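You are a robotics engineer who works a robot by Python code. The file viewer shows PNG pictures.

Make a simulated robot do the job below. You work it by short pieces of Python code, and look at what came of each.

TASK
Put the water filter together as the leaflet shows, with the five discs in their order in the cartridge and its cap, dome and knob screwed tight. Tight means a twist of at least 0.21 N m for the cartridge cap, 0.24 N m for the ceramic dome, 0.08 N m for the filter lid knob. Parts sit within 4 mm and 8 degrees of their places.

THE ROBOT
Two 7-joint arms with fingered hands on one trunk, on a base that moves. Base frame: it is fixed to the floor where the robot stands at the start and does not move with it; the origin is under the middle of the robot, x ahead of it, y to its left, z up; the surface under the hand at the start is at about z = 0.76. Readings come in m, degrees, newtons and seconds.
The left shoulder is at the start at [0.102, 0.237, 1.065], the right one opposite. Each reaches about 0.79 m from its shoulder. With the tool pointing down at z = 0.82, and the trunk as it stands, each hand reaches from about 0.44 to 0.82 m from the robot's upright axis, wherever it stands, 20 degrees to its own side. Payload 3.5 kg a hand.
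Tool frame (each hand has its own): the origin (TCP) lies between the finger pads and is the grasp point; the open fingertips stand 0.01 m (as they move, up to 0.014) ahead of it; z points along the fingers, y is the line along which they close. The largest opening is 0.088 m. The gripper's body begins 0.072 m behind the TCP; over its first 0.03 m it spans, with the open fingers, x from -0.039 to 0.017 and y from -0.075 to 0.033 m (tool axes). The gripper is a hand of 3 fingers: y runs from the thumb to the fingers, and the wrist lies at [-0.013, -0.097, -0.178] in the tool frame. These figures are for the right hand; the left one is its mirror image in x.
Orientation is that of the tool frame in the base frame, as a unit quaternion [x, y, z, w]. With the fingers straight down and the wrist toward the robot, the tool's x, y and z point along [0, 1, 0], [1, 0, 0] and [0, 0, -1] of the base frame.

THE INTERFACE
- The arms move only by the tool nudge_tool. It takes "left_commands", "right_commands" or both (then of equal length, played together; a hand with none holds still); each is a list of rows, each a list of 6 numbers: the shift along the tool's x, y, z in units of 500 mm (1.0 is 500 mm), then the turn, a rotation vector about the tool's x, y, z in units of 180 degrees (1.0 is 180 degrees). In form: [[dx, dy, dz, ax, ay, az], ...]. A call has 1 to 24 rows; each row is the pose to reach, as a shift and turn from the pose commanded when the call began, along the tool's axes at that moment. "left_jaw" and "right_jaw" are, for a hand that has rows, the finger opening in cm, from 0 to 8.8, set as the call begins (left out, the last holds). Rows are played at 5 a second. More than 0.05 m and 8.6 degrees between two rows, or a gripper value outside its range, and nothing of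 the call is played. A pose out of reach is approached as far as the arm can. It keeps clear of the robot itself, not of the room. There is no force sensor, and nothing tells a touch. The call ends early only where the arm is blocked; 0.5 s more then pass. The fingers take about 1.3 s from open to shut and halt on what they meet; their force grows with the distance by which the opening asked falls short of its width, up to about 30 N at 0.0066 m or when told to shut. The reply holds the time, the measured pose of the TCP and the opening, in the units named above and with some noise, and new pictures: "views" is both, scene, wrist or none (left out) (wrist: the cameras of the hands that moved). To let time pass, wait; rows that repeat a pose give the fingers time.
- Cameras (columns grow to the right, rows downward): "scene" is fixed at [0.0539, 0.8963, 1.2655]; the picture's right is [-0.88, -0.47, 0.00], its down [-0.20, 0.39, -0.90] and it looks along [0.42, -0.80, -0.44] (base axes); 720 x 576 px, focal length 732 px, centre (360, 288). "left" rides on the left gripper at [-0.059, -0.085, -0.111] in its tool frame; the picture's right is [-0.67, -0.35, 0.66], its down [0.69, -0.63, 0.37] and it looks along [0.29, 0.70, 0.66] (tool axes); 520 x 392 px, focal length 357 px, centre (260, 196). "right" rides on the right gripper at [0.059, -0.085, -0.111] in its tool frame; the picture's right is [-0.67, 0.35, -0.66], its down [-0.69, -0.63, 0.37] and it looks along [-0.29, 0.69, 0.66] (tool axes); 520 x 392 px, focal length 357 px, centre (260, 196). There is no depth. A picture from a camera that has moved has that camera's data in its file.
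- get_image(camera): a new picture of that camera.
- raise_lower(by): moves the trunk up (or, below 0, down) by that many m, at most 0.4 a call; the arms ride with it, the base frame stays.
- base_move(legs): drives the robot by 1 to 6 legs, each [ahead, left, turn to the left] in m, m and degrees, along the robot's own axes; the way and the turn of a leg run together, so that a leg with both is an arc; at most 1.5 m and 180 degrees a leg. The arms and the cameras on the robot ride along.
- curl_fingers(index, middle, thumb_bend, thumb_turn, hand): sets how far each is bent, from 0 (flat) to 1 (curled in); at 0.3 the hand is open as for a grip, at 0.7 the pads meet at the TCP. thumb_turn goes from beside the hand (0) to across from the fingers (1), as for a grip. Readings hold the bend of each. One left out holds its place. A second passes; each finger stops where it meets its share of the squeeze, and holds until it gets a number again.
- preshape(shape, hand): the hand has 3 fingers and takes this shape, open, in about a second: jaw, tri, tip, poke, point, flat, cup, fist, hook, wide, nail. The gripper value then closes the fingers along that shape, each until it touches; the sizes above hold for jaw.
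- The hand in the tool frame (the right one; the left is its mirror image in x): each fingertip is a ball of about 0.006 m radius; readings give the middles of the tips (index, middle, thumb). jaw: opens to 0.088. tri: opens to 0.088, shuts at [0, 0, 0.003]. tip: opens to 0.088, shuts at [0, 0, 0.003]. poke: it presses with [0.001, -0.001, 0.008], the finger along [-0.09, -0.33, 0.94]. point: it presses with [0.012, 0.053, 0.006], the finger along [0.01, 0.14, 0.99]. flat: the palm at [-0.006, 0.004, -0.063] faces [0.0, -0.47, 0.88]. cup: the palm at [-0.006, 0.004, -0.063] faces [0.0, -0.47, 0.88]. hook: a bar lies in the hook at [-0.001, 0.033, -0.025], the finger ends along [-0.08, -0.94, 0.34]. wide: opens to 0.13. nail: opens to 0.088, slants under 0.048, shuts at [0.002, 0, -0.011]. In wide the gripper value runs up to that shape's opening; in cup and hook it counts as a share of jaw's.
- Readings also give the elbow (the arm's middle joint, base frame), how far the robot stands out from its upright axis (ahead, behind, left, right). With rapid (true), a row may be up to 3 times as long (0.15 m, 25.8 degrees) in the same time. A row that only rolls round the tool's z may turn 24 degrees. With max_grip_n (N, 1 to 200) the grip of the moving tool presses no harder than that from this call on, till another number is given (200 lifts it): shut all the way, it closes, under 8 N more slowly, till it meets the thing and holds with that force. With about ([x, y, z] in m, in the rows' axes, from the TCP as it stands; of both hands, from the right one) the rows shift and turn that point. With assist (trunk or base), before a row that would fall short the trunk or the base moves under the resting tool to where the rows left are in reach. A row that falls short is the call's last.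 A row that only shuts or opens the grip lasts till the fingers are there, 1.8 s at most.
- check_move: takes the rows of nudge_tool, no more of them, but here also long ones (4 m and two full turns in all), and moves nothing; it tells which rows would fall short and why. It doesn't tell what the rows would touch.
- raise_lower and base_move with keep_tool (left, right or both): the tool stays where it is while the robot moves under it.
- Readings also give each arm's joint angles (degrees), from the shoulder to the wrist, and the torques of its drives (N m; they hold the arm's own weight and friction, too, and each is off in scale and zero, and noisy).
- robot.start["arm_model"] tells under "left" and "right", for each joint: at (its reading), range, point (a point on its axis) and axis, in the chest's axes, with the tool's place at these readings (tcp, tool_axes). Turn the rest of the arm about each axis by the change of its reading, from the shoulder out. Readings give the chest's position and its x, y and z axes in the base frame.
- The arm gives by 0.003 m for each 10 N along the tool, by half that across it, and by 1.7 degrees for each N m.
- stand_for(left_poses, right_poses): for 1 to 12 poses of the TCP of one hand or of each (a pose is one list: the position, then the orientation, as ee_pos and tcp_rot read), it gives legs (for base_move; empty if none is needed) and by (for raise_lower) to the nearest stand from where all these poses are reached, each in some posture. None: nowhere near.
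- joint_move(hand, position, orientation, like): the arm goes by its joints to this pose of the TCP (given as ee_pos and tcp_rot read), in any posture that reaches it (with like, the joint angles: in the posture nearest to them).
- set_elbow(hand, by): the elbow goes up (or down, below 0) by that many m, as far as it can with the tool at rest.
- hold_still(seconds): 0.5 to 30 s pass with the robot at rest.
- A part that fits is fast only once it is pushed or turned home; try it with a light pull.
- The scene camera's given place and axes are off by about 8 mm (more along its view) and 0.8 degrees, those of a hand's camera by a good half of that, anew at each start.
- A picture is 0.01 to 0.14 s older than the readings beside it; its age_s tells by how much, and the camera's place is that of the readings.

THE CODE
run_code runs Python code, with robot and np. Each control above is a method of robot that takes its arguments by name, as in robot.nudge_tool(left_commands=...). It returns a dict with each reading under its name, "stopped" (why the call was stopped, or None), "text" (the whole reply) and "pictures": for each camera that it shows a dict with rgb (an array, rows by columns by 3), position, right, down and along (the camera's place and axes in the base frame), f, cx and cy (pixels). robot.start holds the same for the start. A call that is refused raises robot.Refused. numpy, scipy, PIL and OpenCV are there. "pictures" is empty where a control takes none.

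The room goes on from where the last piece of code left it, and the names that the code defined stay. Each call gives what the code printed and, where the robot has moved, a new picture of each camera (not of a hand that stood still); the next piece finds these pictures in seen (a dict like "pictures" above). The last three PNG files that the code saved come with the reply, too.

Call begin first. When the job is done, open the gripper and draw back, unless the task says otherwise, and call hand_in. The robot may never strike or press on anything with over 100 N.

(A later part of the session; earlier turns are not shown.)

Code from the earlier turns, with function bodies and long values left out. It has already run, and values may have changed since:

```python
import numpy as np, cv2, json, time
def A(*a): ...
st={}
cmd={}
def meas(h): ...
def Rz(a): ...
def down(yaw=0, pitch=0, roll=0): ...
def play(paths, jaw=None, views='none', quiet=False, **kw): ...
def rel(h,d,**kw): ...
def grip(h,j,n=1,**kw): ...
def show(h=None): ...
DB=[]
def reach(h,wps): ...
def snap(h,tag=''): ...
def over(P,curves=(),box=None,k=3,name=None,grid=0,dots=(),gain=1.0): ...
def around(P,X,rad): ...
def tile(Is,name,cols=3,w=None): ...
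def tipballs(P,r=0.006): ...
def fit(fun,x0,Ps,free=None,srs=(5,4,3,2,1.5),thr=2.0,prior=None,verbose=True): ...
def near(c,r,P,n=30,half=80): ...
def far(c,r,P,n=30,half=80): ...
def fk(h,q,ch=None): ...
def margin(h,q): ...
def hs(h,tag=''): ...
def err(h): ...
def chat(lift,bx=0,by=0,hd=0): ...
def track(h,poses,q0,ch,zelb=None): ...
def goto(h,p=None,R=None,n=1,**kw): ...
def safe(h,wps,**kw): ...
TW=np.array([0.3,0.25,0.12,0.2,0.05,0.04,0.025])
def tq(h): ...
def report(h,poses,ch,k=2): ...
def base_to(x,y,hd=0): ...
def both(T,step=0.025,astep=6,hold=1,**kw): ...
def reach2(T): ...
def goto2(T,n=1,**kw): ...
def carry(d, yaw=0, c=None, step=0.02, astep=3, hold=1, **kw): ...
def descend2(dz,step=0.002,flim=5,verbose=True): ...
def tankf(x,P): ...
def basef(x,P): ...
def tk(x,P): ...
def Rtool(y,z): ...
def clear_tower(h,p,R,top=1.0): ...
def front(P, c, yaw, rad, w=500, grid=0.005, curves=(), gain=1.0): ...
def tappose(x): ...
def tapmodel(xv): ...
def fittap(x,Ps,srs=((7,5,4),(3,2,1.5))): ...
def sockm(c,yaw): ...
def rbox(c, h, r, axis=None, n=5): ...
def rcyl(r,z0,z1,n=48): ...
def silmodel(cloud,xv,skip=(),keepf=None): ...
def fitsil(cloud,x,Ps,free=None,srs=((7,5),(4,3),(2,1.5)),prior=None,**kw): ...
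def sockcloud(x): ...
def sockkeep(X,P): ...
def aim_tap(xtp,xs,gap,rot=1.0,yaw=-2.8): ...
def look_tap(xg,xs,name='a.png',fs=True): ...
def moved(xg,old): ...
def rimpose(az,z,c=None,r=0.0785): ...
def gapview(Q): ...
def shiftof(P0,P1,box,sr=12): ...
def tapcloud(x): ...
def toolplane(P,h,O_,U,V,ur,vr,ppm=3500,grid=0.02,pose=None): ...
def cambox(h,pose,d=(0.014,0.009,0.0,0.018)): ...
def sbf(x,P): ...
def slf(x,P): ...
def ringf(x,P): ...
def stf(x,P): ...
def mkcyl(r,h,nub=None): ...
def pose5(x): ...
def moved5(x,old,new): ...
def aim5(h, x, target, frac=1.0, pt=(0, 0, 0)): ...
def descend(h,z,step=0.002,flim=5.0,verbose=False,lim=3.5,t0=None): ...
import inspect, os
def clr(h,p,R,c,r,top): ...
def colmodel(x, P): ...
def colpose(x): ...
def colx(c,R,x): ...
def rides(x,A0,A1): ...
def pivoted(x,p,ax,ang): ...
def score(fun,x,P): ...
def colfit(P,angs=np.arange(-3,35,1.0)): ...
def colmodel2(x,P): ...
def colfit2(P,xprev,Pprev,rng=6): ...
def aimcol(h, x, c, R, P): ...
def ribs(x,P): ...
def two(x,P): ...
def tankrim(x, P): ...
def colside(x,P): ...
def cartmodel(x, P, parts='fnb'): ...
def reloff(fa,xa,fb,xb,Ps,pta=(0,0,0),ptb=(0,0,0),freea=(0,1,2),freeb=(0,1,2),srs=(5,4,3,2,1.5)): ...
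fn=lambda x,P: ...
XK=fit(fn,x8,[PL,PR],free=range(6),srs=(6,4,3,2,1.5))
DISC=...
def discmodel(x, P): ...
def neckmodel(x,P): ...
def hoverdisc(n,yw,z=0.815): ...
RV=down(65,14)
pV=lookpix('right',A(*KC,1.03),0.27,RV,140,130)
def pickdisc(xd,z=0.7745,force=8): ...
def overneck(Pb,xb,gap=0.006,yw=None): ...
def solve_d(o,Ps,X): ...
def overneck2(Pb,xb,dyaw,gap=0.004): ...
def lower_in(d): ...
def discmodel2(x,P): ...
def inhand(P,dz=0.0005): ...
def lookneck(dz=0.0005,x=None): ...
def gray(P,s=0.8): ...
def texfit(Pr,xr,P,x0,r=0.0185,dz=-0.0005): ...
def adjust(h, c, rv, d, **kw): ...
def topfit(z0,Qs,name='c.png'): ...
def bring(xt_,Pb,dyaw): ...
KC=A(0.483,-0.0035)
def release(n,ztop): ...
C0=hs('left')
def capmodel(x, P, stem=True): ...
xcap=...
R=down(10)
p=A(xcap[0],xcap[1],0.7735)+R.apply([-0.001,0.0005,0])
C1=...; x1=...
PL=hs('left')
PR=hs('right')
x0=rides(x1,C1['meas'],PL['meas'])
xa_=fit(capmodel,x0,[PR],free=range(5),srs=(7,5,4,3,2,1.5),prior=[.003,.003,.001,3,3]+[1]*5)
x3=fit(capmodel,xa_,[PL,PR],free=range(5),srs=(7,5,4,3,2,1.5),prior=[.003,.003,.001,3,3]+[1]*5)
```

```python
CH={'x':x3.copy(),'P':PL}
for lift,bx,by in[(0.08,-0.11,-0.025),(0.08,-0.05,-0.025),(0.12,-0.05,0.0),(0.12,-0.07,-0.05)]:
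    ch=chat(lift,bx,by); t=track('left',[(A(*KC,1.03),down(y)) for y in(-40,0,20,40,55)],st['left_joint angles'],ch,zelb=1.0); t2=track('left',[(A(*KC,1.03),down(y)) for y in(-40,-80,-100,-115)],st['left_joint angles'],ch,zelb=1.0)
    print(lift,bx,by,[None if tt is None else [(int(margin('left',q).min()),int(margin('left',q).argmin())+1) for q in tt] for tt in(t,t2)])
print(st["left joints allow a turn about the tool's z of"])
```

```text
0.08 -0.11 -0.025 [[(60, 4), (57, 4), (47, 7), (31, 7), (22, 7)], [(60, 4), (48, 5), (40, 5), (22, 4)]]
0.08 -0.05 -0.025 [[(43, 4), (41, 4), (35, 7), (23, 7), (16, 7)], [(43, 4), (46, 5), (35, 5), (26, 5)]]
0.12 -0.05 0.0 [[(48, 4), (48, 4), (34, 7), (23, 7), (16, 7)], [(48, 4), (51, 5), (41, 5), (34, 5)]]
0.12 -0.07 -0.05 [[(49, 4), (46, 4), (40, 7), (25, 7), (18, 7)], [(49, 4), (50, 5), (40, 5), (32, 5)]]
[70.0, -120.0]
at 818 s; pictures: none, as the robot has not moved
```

```python
open('lib19.py','w').write('''
def turned(pose,c,ang,dz=0):
    p,R=pose; C=A(c[0],c[1],0); return C+Rz(ang).apply(p-C)+A(0,0,dz),Rz(ang)*R
def yawof(R): y=R.apply([0,1,0]); return np.degrees(np.arctan2(y[1],y[0]))
def rec(h):
    e_,a_=err(h); return dict(yaw=yawof(cmd[h][1]),tq=tq(h),e=e_,a=a_,q=A(st[h+'_joint angles']),z=meas(h)[0][2],w=st[h+'_grip_width'])
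def step_turn(h,c,ang,dz=0,astep=5,hold=1):
    n=int(np.ceil(abs(ang)/astep-1e-6)); P=[turned(cmd[h],c,ang*i/n,dz*i/n) for i in range(1,n+1)]; return play({h:P+[P[-1]]*hold},quiet=True)
def base_at(B,yaw,key):
    ys=np.array([b['yaw'] for b in B]); V=np.array([b[key] for b in B]); 
    return np.array([np.polyval(np.polyfit(ys,V[:,k],3),yaw) for k in range(V.shape[1])])
''');exec(open('lib19.py').read())
pV2=pV+A(0.0,-0.03,0.012); goto('right',pV2,RV)
KC=A(0.483,-0.0038)
pT,RT=aimcol('left',x3,A(*KC,1.052),Rz(x3[5]),PL)
goto('left',pT,RT,step=0.005,astep=2)
print(reach('left',[turned(cmd['left'],KC,a) for a in(25,50,75)]))
step_turn('left',KC,75,astep=7)
def lookcap(name='a.png',stem=True):
    PL=hs('left'); PR=hs('right'); x0=rides(CH['x'],CH['P']['meas'],PL['meas']); f=lambda x,P:capmodel(x,P,stem)
    x=fit(f,x0,[PL,PR],free=range(5),srs=(5,4,3,2,1.5),prior=[.002,.002,.001,2,2]+[1]*5)
    o=reloff(f,x,neckmodel,XK,[PL,PR],(0,0,-x[7]),(0,0,XK[9]),freea=(0,1),freeb=(0,1))
    tile([over(Q,f(a,Q)+neckmodel(b,Q),around(Q,A(*KC,1.035),0.055),6,gain=1.2) for Q,(a,b,d) in zip((PL,PR),o)],name,2,800)
    return PL,x,solve_d(o,[PL,PR],A(*KC,1.025))
PL,x,d=lookcap('b.png'); print(rec('left')['yaw'])
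B0=[]
for i in range(13):
    step_turn('left',KC,-10); r_=rec('left'); B0.append(r_); print('%6.1f'%r_['yaw'],r_['tq'],r_['a'].round(2),r_['e'].round(1))
PL,x,d=lookcap()
```

```text
(True, 'every row is in reach\nleft fingertips at the last pose, as now bent (base frame): [[0.515, 0.009, 1.045], [0.507, 0.02, 1.048], [0.457, -0.027, 1.047]]')
   n 137 med 0.38 [ 0.4842 -0.006   1.0535  0.4256  0.0303 24.7555  0.0319  0.0162  0.0071  0.022 ]
left a [ 0.4854 -0.006   1.0535  0.4256  0.0303 24.7555] b [ 0.4828 -0.0022  1.0066  0.      0.     -2.5565] d mm [ 2.6 -3.7 13.7] med 0.19 0.44
right a [ 0.484  -0.006   1.0535  0.4256  0.0303 24.7555] b [ 0.482  -0.0029  1.0066  0.      0.     -2.5565] d mm [ 2.  -3.  13.7] med 0.29 0.21
offset mm [ 2.1 -3.9 14.3]
35.151326445699475
  25.2 [17.5   3.38  7.65 -1.88 -0.42 -0.12 -0.05] [-0.04 -0.03  0.1 ] [ 0.9  1.2 -1.6]
  15.2 [17.32  3.22  8.2  -1.59 -0.42 -0.07  0.  ] [ 0.18 -0.11 -0.21] [ 1.5  2.1 -0.1]
   5.2 [17.83  2.87  8.09 -1.97 -0.31 -0.09  0.01] [ 0.18 -0.17 -0.14] [ 0.5  0.2 -1.1]
  -4.8 [17.16  2.32  8.31 -1.48 -0.3  -0.01  0.02] [-0.14 -0.22  0.05] [0.3 0.9 0.7]
 -14.8 [16.96  2.94  8.95 -1.06 -0.25  0.07  0.02] [-0.   -0.03  0.05] [0.2 1.4 0.1]
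 -24.8 [17.34  2.49  8.68 -0.96 -0.25  0.06  0.01] [-0.2  -0.12  0.08] [0.2 0.6 0. ]
 -34.8 [18.2   2.24  8.81 -0.47 -0.13  0.13 -0.04] [ 0.07 -0.08 -0.13] [ 0.9 -0.1  0. ]
 -44.8 [17.68  2.76  8.64 -0.11 -0.14  0.13  0.03] [0.12 0.17 0.02] [ 0.9  0.5 -0.3]
 -54.8 [18.48  2.91  8.38  0.62 -0.11  0.23  0.02] [-0.07  0.17  0.12] [0.2 0.6 0. ]
 -64.8 [18.39  3.2   8.13  0.93 -0.02  0.27  0.03] [0.07 0.37 0.28] [-0.2  1.7  0.1]
 -74.8 [19.06  2.62  7.85  1.32  0.1   0.21  0.  ] [-0.15  0.12 -0.1 ] [0.2 2.2 0.8]
 -84.8 [19.19  2.86  7.59  1.58  0.17  0.21  0.  ] [ 0.15  0.03 -0.11] [ 1.2  1.2 -0.4]
 -94.8 [18.92  3.26  6.74  1.7   0.16  0.24  0.01] [-0.02  0.23  0.02] [ 0.9  1.  -0.1]
   n 127 med 0.43 [   0.4829   -0.0027    1.0533    1.2171    3.4096 -104.8833    0.0319    0.0162    0.0071    0.022 ]
left a [   0.4829   -0.0027    1.0533    1.2171    3.4096 -104.8833] b [ 0.4835 -0.0056  1.0066  0.      0.     -2.5565] d mm [-1.5  3.2 13.5] med 0.29 0.39
right a [   0.4811   -0.0023    1.0533    1.2171    3.4096 -104.8833] b [ 0.4812 -0.0035  1.0066  0.      0.     -2.5565] d mm [-1.1  1.5 13.5] med 0.41 0.16
offset mm [-0.9  2.6 12.7]
at 836 s; pictures: scene, right, left, b.png, a.png
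```

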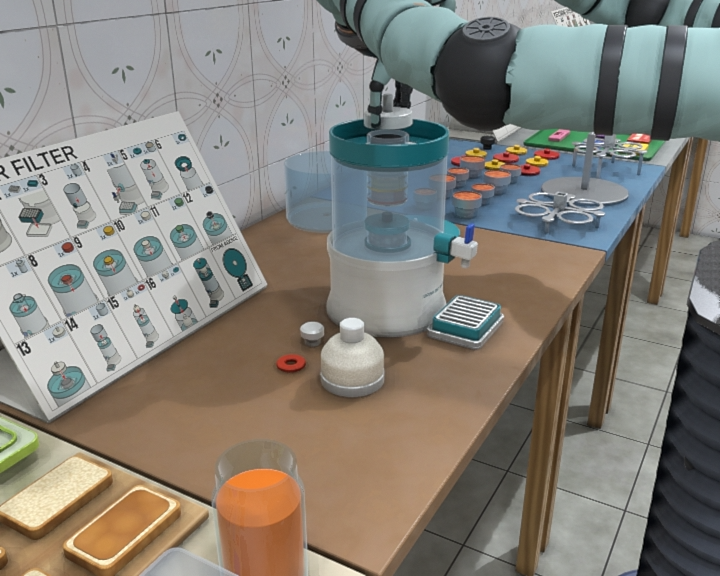

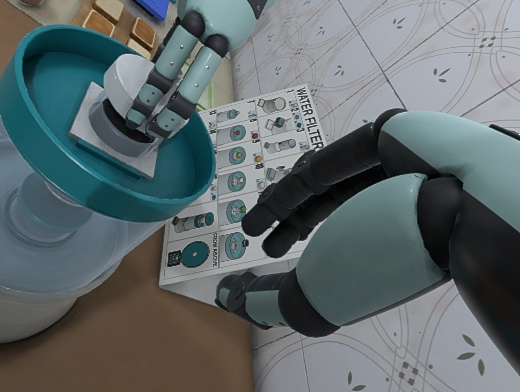

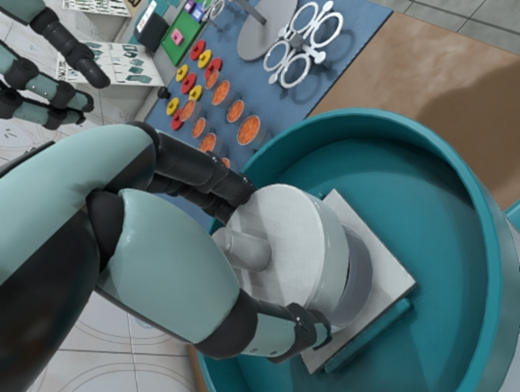

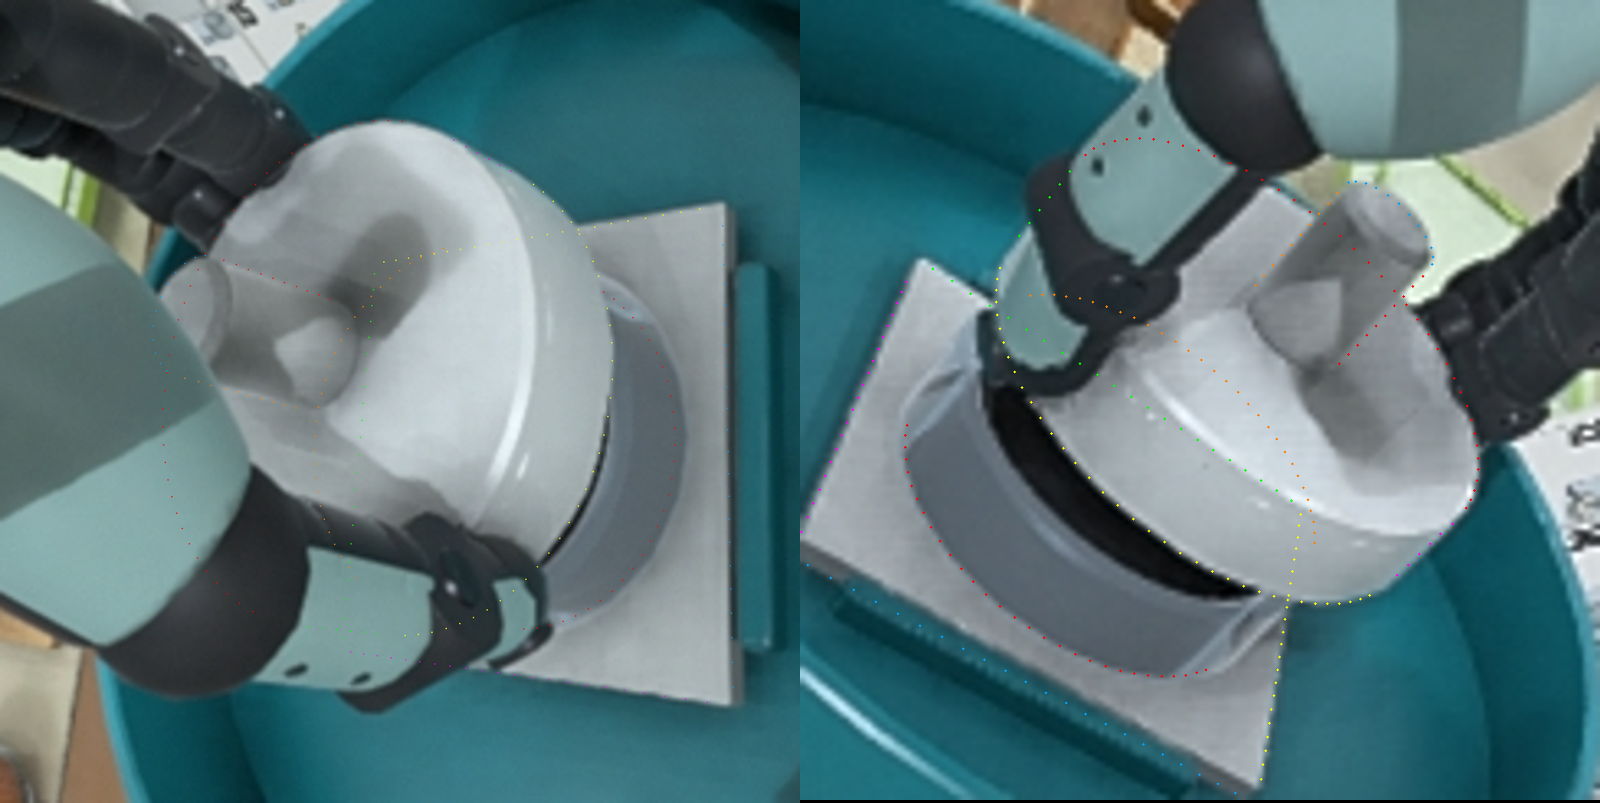

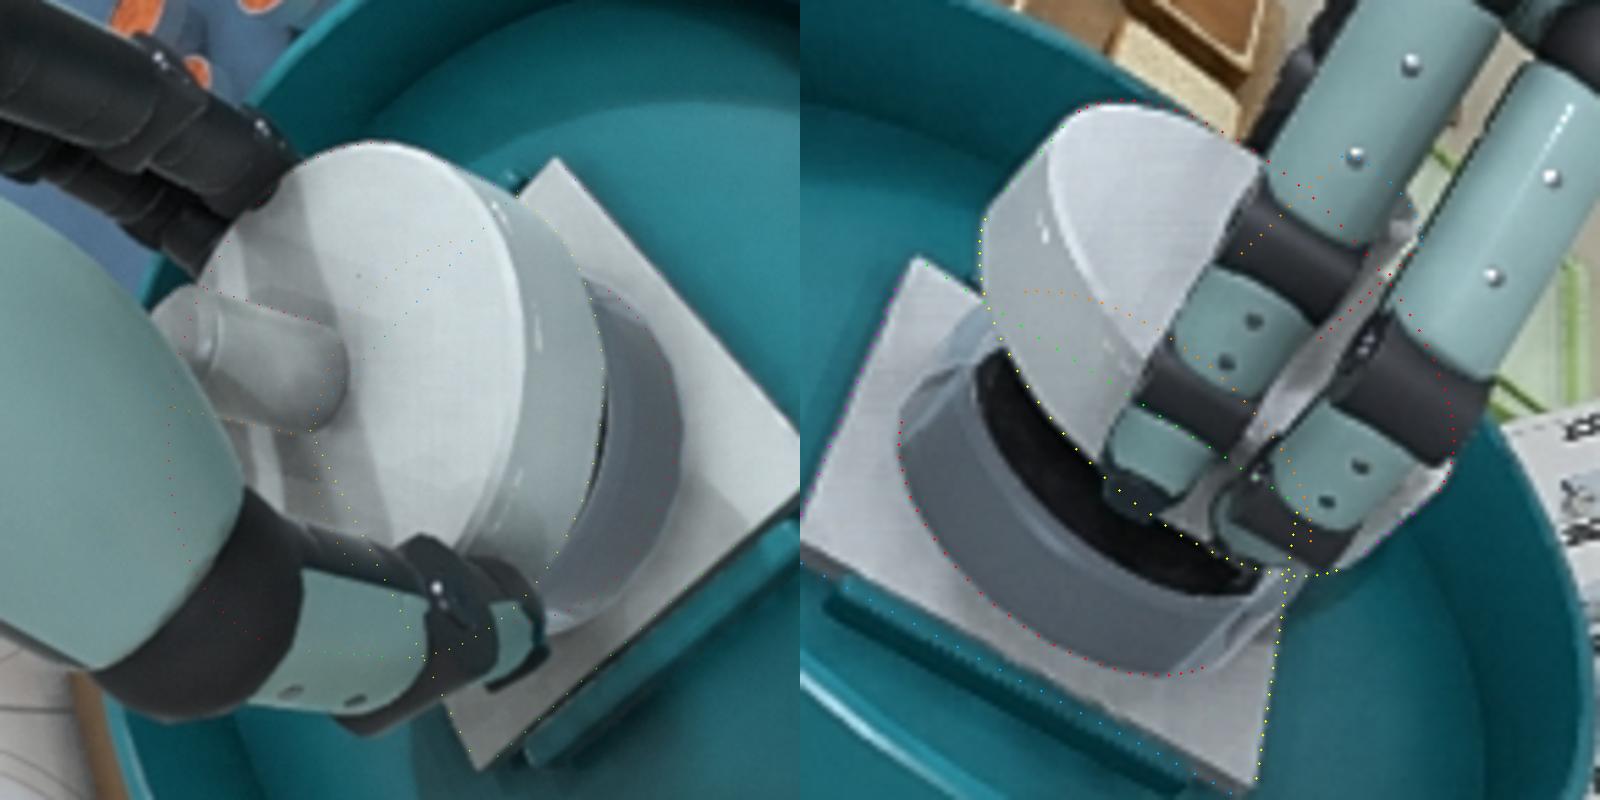

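```python
Ls=[Q for Q in DB[CH['P']['id']:] if Q['h']=='left']; pairs=[(Q,DB[Q['id']+1]) for Q in Ls]; print([(a['id'],b['h']) for a,b in pairs])
NC=A(0.4822,-0.0035)
def recenter(Q,C=NC):
    # shift the camera so that the neck stands at C
    b=fit(neckmodel,A(*C,*XK[2:]),[Q],free=[0,1],srs=(4,3,2,1.5),verbose=False); Q2=dict(Q); Q2['position']=Q['position']+A(*(C-b[:2]),0); return Q2,b[:2]-C
XK[2]=1.0072
views=[]
for a,b in pairs:
    b2,db=recenter(b); a2,da=recenter(a); print(round(yawof(a['meas'][1])),'left sees neck',(da*1000).round(1),'right',(db*1000).round(1),'meas-cmd',((a['meas'][0]-a['cmd'][0])*1000).round(1))
    a2['hand']=b2['hand']=(a['meas'][0]+A(*(-da),0)*0.7,a['meas'][1]); a2['position']=a['position']+A(*(-da),0)*0.7; views+=[a2,b2]
ref=views[0]['hand']
def fj(x,Q): return capmodel(rides(x,ref,Q['hand']),Q)
xj=fit(fj,CH['x'],views,free=range(5),srs=(6,4,3,2,1.5),prior=[.003,.003,.002,3,3]+[1]*5)
c,Rc=colpose(xj); print('in tool',ref[1].inv().apply(c-ref[0]),ref[1].inv().apply(Rc.apply([0,0,1])))
c,Rc=colpose(CH['x']); ref0=CH['P']['meas']; print('before',ref0[1].inv().apply(c-ref0[0]),ref0[1].inv().apply(Rc.apply([0,0,1])))
tile([over(Q,fj(xj,Q),around(Q,A(*KC,1.045),0.05),6,gain=1.2) for Q in views[0::2]+views[1::2]],'a.png',3,600)
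```

```text
[(342, 'right'), (345, 'right'), (347, 'right')]
-40 left sees neck [ 0.4 -0.1] right [-1.   1.3] meas-cmd [-0.8  0.7  0.1]
35 left sees neck [0.6 1.1] right [-0.4 -0.1] meas-cmd [ 2.1 -0.3 -1.1]
-95 left sees neck [ 1.1 -0.3] right [-1.2 -0.7] meas-cmd [ 0.9  1.  -0.1]
   n 382 med 0.44 [  0.4838  -0.0007   1.0533  -4.0304   3.9492 -49.9072   0.0319   0.0162   0.0071   0.022 ]
in tool [ 0.0025  0.0029 -0.0032] [ 0.0962  0.007  -0.9953]
before [ 0.0033  0.0033 -0.0013] [ 0.0563  0.005  -0.9984]
at 836 s; pictures: a.png
```

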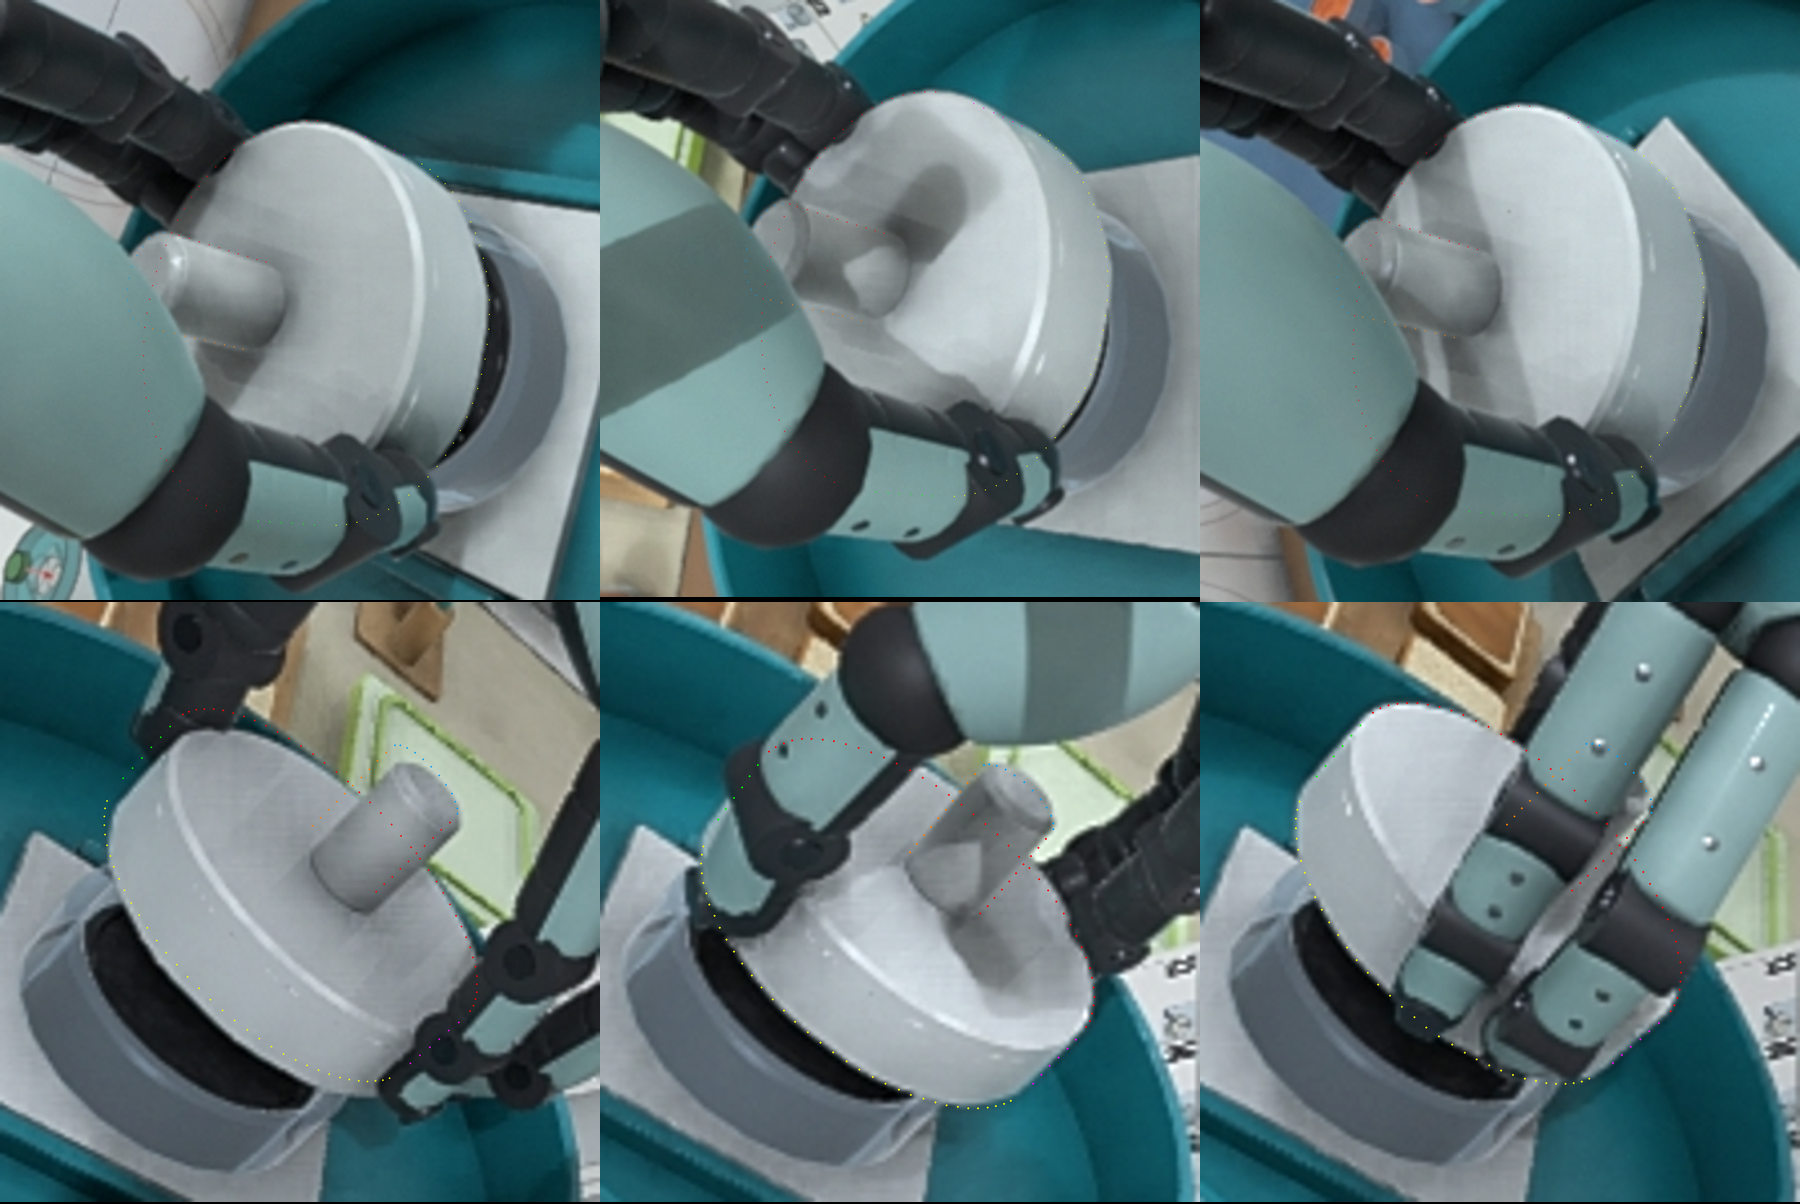

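```python
step_turn('left',KC,85,astep=7); rel('left',(0,0,-0.006),hold=2,quiet=True)
PL,x,d=lookcap('b.png')
cb=colpose(x)[0]+A(0,0,-0.016)
adjust('left',cb,[-0.8*x[3],-0.8*x[4],0],[-0.85*d[0],-0.85*d[1],0.003-d[2]])
CH={'x':x.copy(),'P':PL}
PL,x,d=lookcap()
```

```text
n 142 med 0.24 [  0.4825  -0.0046   1.0491  -1.0156  -0.1684 -20.1318   0.0319   0.0162   0.0071   0.022 ]
left a [  0.484   -0.004    1.0491  -1.0156  -0.1684 -20.1318] b [ 0.4841 -0.0033  1.0072  0.      0.     -2.5565] d mm [-0.1 -1.   8.7] med 0.19 0.41
right a [  0.4824  -0.0045   1.0491  -1.0156  -0.1684 -20.1318] b [ 0.4811 -0.0028  1.0072  0.      0.     -2.5565] d mm [ 1.3 -2.1  8.7] med 0.23 0.19
offset mm [ 1.7 -0.1  6.9]
   n 140 med 0.20 [  0.4791  -0.0037   1.0428  -0.075    0.0145 -19.7976   0.0319   0.0162   0.0071   0.022 ]
left a [  0.4818  -0.0031   1.0428  -0.075    0.0145 -19.7976] b [ 0.4827 -0.0029  1.0072  0.      0.     -2.5565] d mm [-1.  -0.2  2.4] med 0.25 0.36
right a [  0.4792  -0.0036   1.0428  -0.075    0.0145 -19.7976] b [ 0.4797 -0.0016  1.0072  0.      0.     -2.5565] d mm [-0.5 -2.   2.4] med 0.20 0.20
offset mm [0.4 0.5 0.7]
at 840 s; pictures: scene, left, b.png, a.png
```

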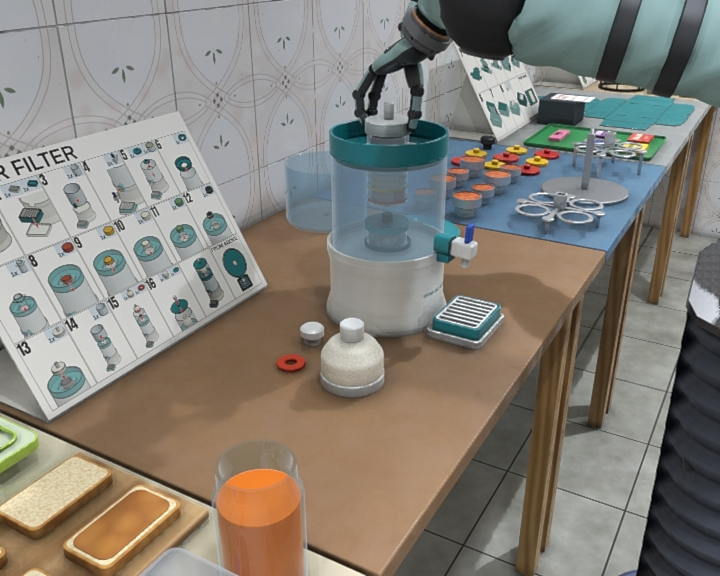

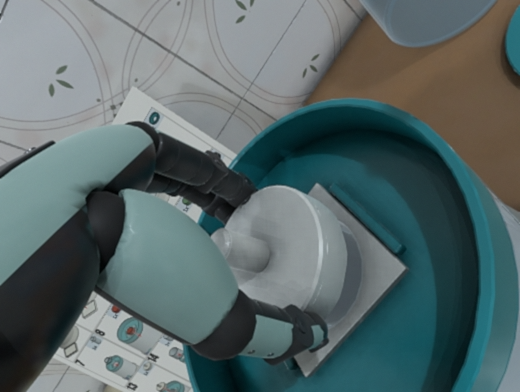

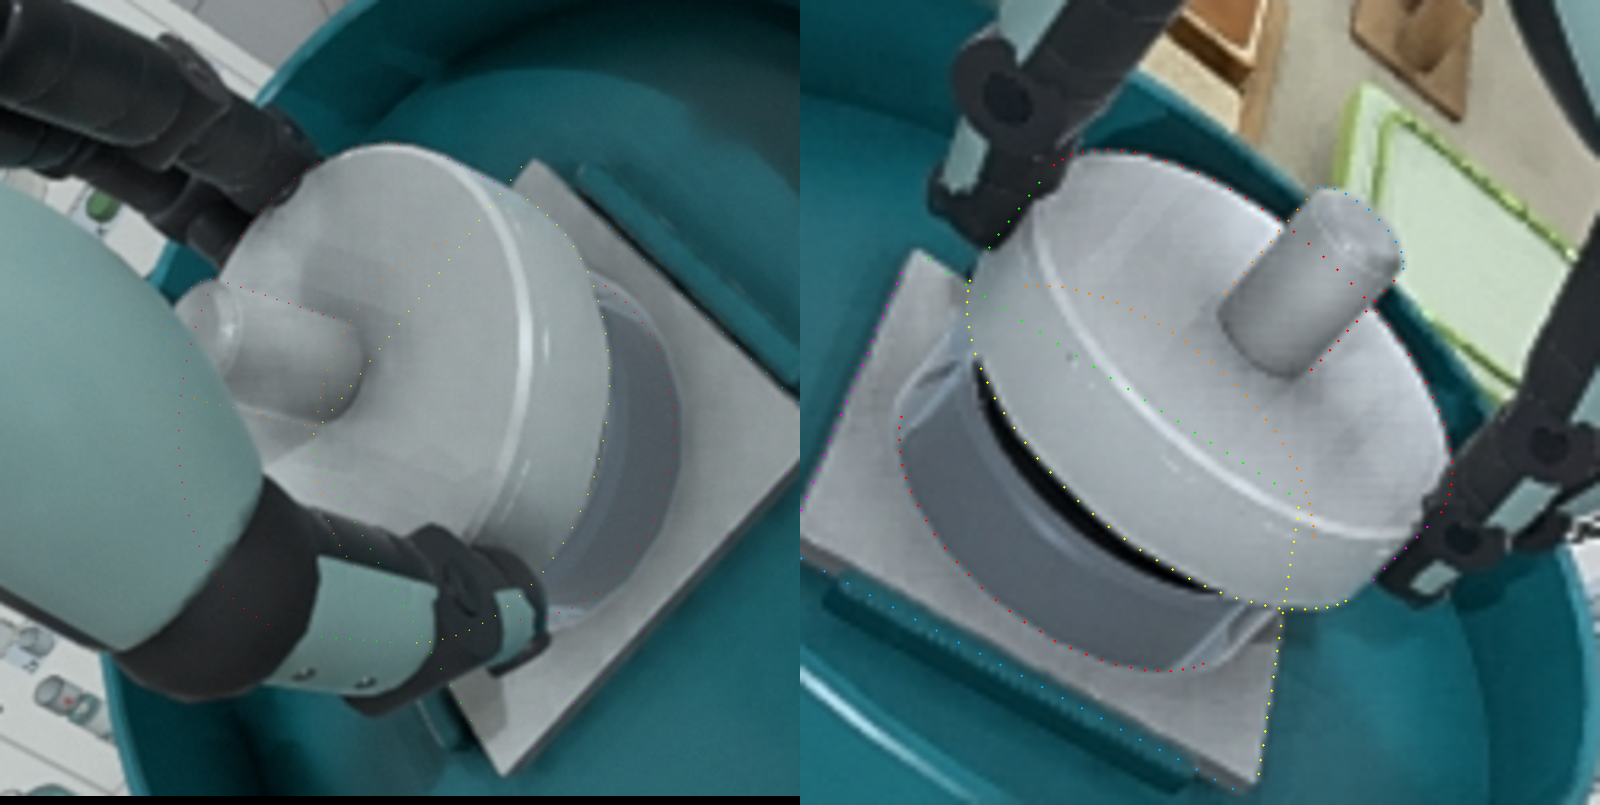

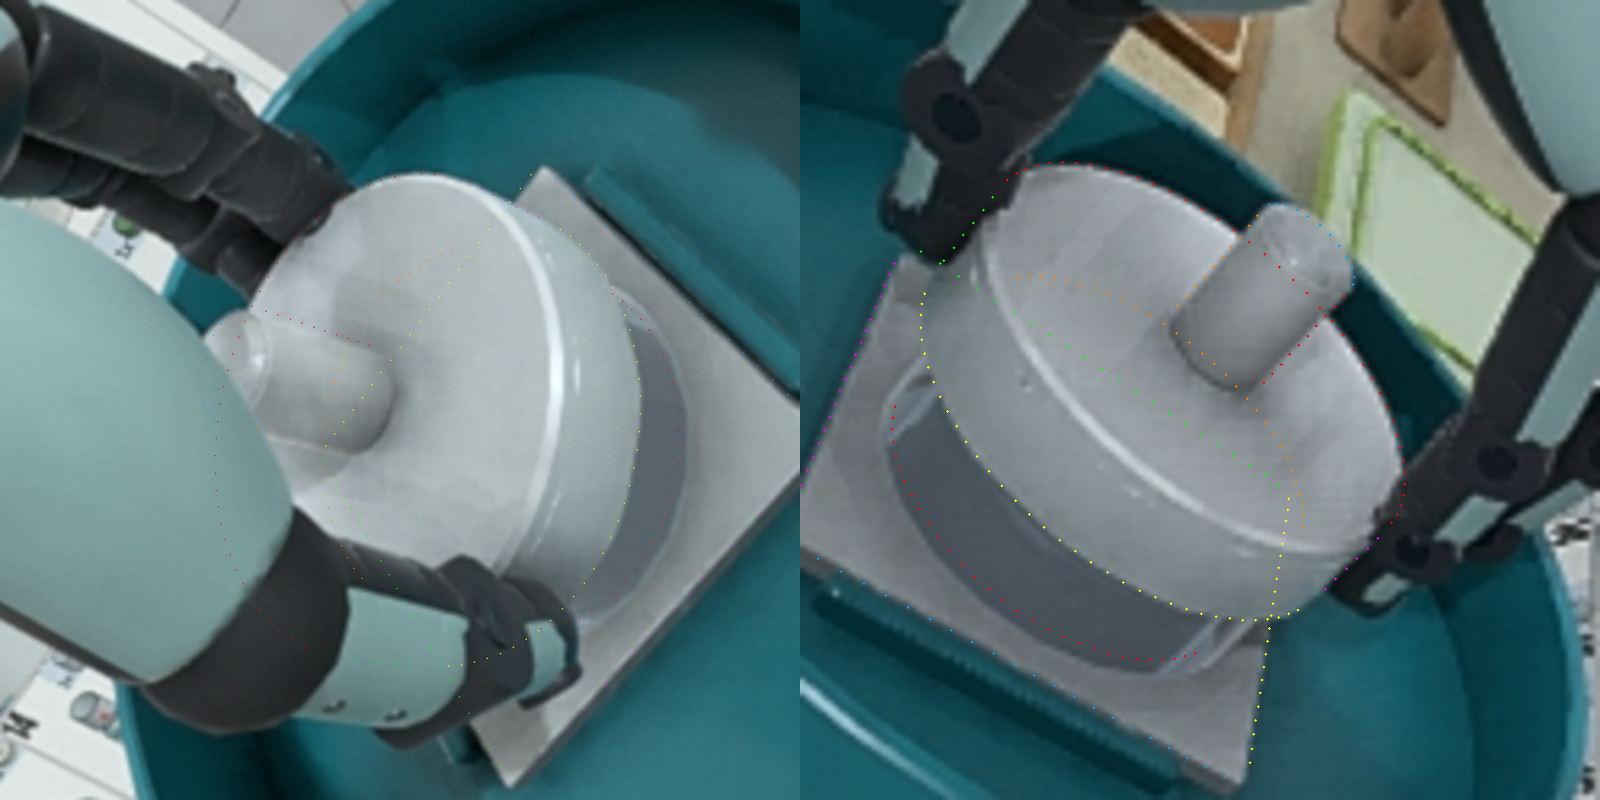

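```python
CH={'x':x.copy(),'P':PL}; print(cmd['left'][0])
descend('left',1.022,step=0.0012,flim=5,verbose=True); T0=descend.t0
PL,x,d=lookcap()
```

```text
[ 0.4778 -0.0065  1.0405]
  z 1.0393 m 1.0388 e [ 0.4  0.7 -0.5] a [0.23 0.01 0.11] F [-0. -0. -0.] w 0.0562
  z 1.0381 m 1.0384 e [0.1 0.7 0.3] a [0.23 0.01 0.11] F [-1.1  1.9  0.5] w 0.0562
  z 1.0369 m 1.0367 e [-1.2 -0.6 -0.2] a [0.23 0.01 0.11] F [-2.1  1.8  0. ] w 0.0562
  z 1.0357 m 1.0357 e [ 0.4  1.9 -0. ] a [0.23 0.01 0.11] F [ 0.6 -1.   0.2] w 0.0562
  z 1.0345 m 1.0347 e [0.6 0.8 0.2] a [0.23 0.01 0.11] F [-1.2  1.8 -0.5] w 0.0566
  z 1.0333 m 1.0328 e [ 1.3  1.  -0.5] a [0.23 0.01 0.11] F [1.2 0.1 0.6] w 0.0566
  z 1.0321 m 1.0324 e [1.1 0.3 0.3] a [0.23 0.01 0.11] F [-0.1 -0.8 -0.2] w 0.0566
  z 1.0309 m 1.0304 e [ 0.4  0.9 -0.5] a [0.23 0.01 0.11] F [ 0.1  1.1 -1.5] w 0.0566
  z 1.0297 m 1.0301 e [-0.1  0.4  0.4] a [ 0.14 -0.06  0.11] F [-1.3  2.1  1.5] w 0.0566
  z 1.0285 m 1.0312 e [-0.9 -1.2  2.7] a [ 0.14 -0.06  0.11] F [-0.1  1.4  4.7] w 0.0566
  z 1.0273 m 1.0309 e [-0.7 -1.2  3.6] a [ 0.14 -0.06  0.11] F [-3.2  1.7  6.9] w 0.056
CONTACT z 1.0273 meas [ 0.4771 -0.0077  1.0309] e [-0.7 -1.2  3.6] a [ 0.14 -0.06  0.11] F [-3.2  1.7  6.9] T [-0.19 -0.27 -0.08]
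   n 155 med 0.28 [  0.4795  -0.0057   1.0349  -0.2513   0.2043 -19.8008   0.0319   0.0162   0.0071   0.022 ]
left a [  0.4807  -0.0053   1.0349  -0.2513   0.2043 -19.8008] b [ 0.4821 -0.0049  1.0072  0.      0.     -2.5565] d mm [-1.5 -0.5 -5.5] med 0.21 0.31
right a [  0.4794  -0.0057   1.0349  -0.2513   0.2043 -19.8008] b [ 0.4797 -0.0019  1.0072  0.      0.     -2.5565] d mm [-0.4 -3.8 -5.5] med 0.22 0.30
offset mm [ 1.4  1.  -8.9]
at 847 s; pictures: scene, left, a.png
```

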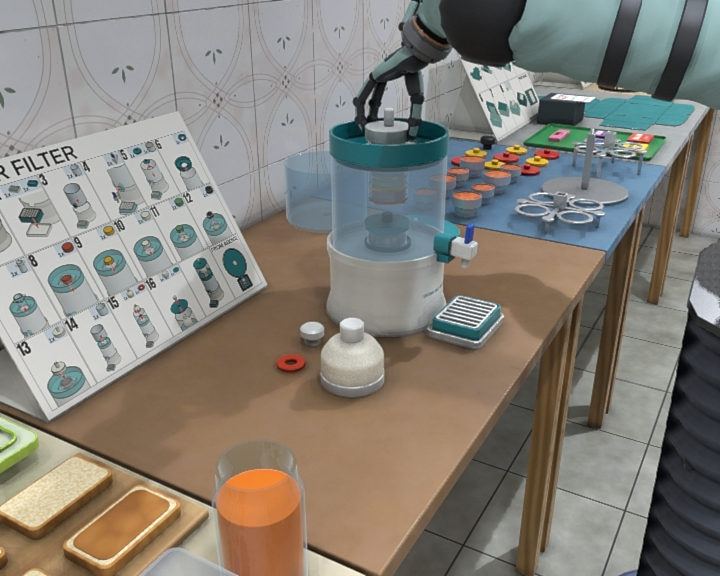

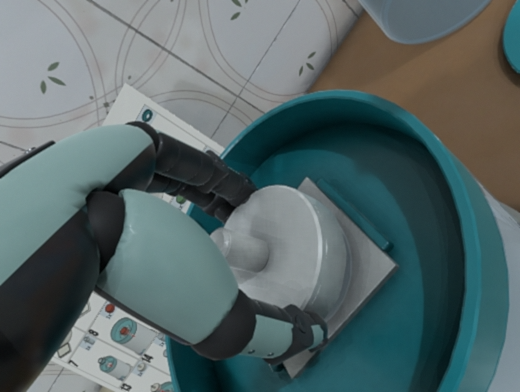

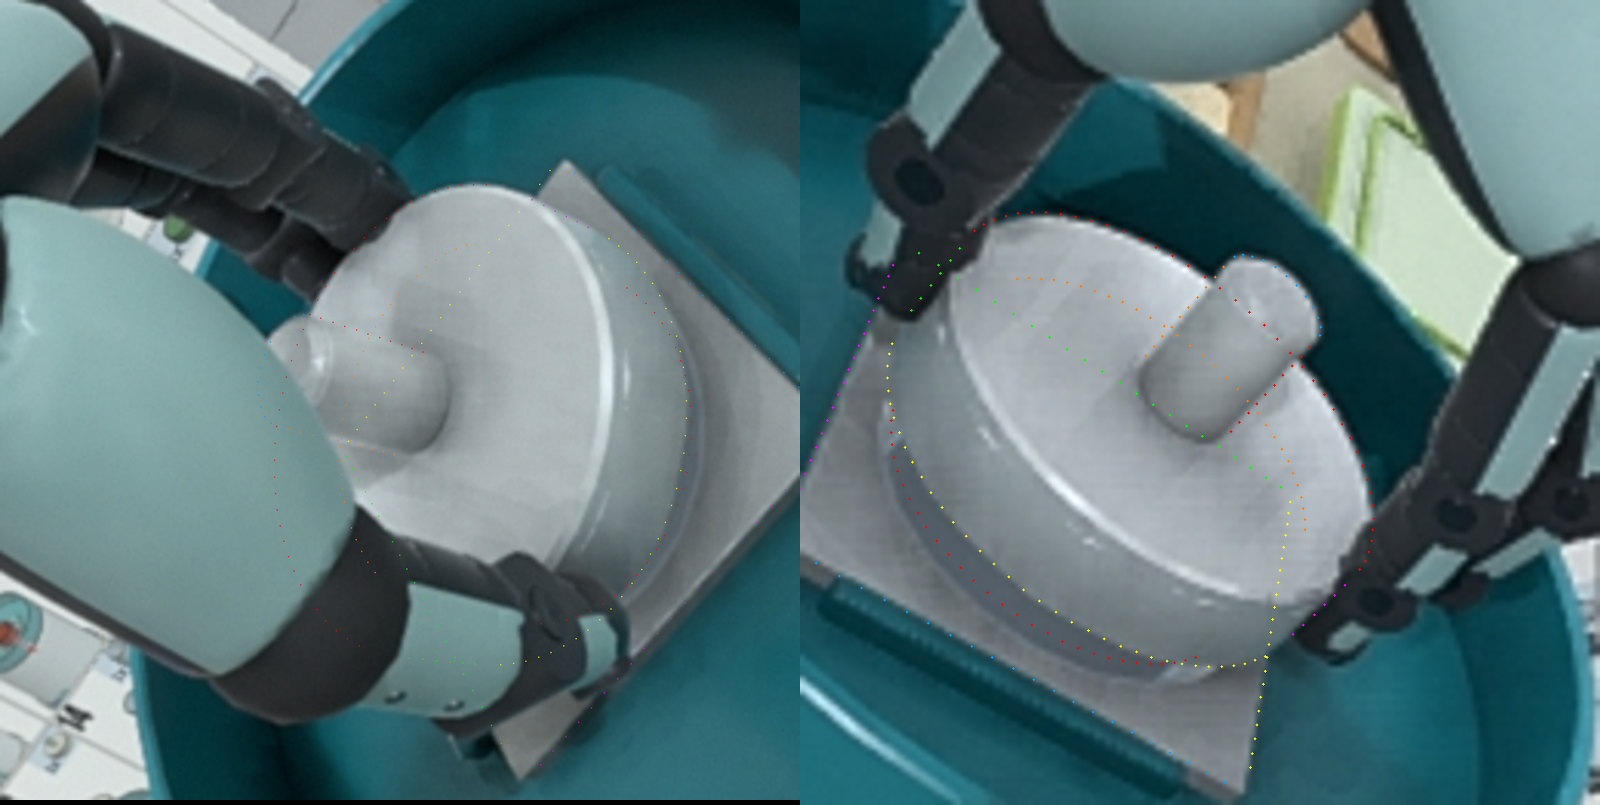

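```python
open('lib19.py','a').write('''
def wrench2(h,dt,q=None):
    # force and twist about the vertical, with the tilting moments held small
    P,M,pts,axs=fk(h,st[h+'_joint angles'] if q is None else q); J=np.vstack([np.cross(axs,P-pts).T,axs.T])
    Am=np.vstack([J.T/TW[:,None],np.diag([1/6,1/6,1/50,1/0.06,1/0.06,1/2])]); return -np.linalg.lstsq(Am,np.r_[dt/TW,np.zeros(6)],rcond=None)[0]
def stroke(h,c,B,n,step=10,F=6,Tmax=0.45,watch=None,kz=0.0002):
    out=[]; dz=0
    for i in range(n):
        r=step_turn(h,c,-step,dz); r_=rec(h); dt=r_['tq']-base_at(B,r_['yaw'],'tq'); W=wrench2(h,dt); r_['W']=W; out.append(r_)
        print('%6.1f'%r_['yaw'],'z %.4f'%r_['z'],'ez %.1f'%r_['e'][2],'F',W[:3].round(1),'Tz %.2f'%W[5],'dt7 %.2f'%dt[6],'a',r_['a'].round(2),'w',r_['w'],watch() if watch else '')
        dz=float(np.clip((W[2]-F)*kz,-0.001,0.001))
        if r['stopped'] or W[5]>Tmax or np.hypot(W[0],W[1])>9: print('STOP'); break
    return out
''');exec(open('lib19.py').read())
AX=A(0.481,-0.005)
S1=stroke('left',AX,B0,8,F=6)
CH={'x':x.copy(),'P':PL}; PL,x,d=lookcap(stem=True)
```

```text
-19.9 z 1.0297 ez 2.4 F [-0.7  1.3  7.3] Tz 0.12 dt7 -0.08 a [-0.   -0.19  0.12] w 0.0558 
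 -29.9 z 1.0301 ez 2.5 F [0.1 0.4 5. ] Tz 0.11 dt7 -0.08 a [0.04 0.06 0.17] w 0.0558 
 -39.9 z 1.0298 ez 2.4 F [-1.   1.7  7.1] Tz 0.08 dt7 -0.02 a [ 0.25 -0.18  0.21] w 0.0558 
 -49.9 z 1.0302 ez 2.6 F [1.  0.6 3.8] Tz 0.04 dt7 0.03 a [0.24 0.06 0.14] w 0.0558 
 -59.9 z 1.0299 ez 2.8 F [-1.8  1.8  7.5] Tz 0.13 dt7 -0.09 a [ 0.01 -0.02  0.01] w 0.0565 
 -69.9 z 1.0295 ez 2.1 F [-1.7  0.8  4.1] Tz 0.13 dt7 -0.11 a [-0.1  -0.09  0.01] w 0.0568 
 -79.9 z 1.0295 ez 2.4 F [0.1 1.6 4.9] Tz 0.04 dt7 0.00 a [-0.    0.09  0.07] w 0.0568 
 -89.9 z 1.0292 ez 2.4 F [0.6 2.6 7.7] Tz 0.09 dt7 -0.05 a [-0.22  0.22 -0.04] w 0.0566 
   n 135 med 0.33 [  0.4814  -0.0041   1.0331   0.2351   0.2392 -99.951    0.0319   0.0162   0.0071   0.022 ]
left a [  0.4816  -0.0041   1.0331   0.2351   0.2392 -99.951 ] b [ 0.4823 -0.0046  1.0072  0.      0.     -2.5565] d mm [-0.8  0.6 -7.3] med 0.21 0.26
right a [  0.4811  -0.0042   1.0331   0.2351   0.2392 -99.951 ] b [ 0.4803 -0.0042  1.0072  0.      0.     -2.5565] d mm [ 0.7  0.  -7.3] med 0.29 0.42
offset mm [ 0.2  0.1 -7.7]
at 853 s; pictures: scene, left, a.png
```

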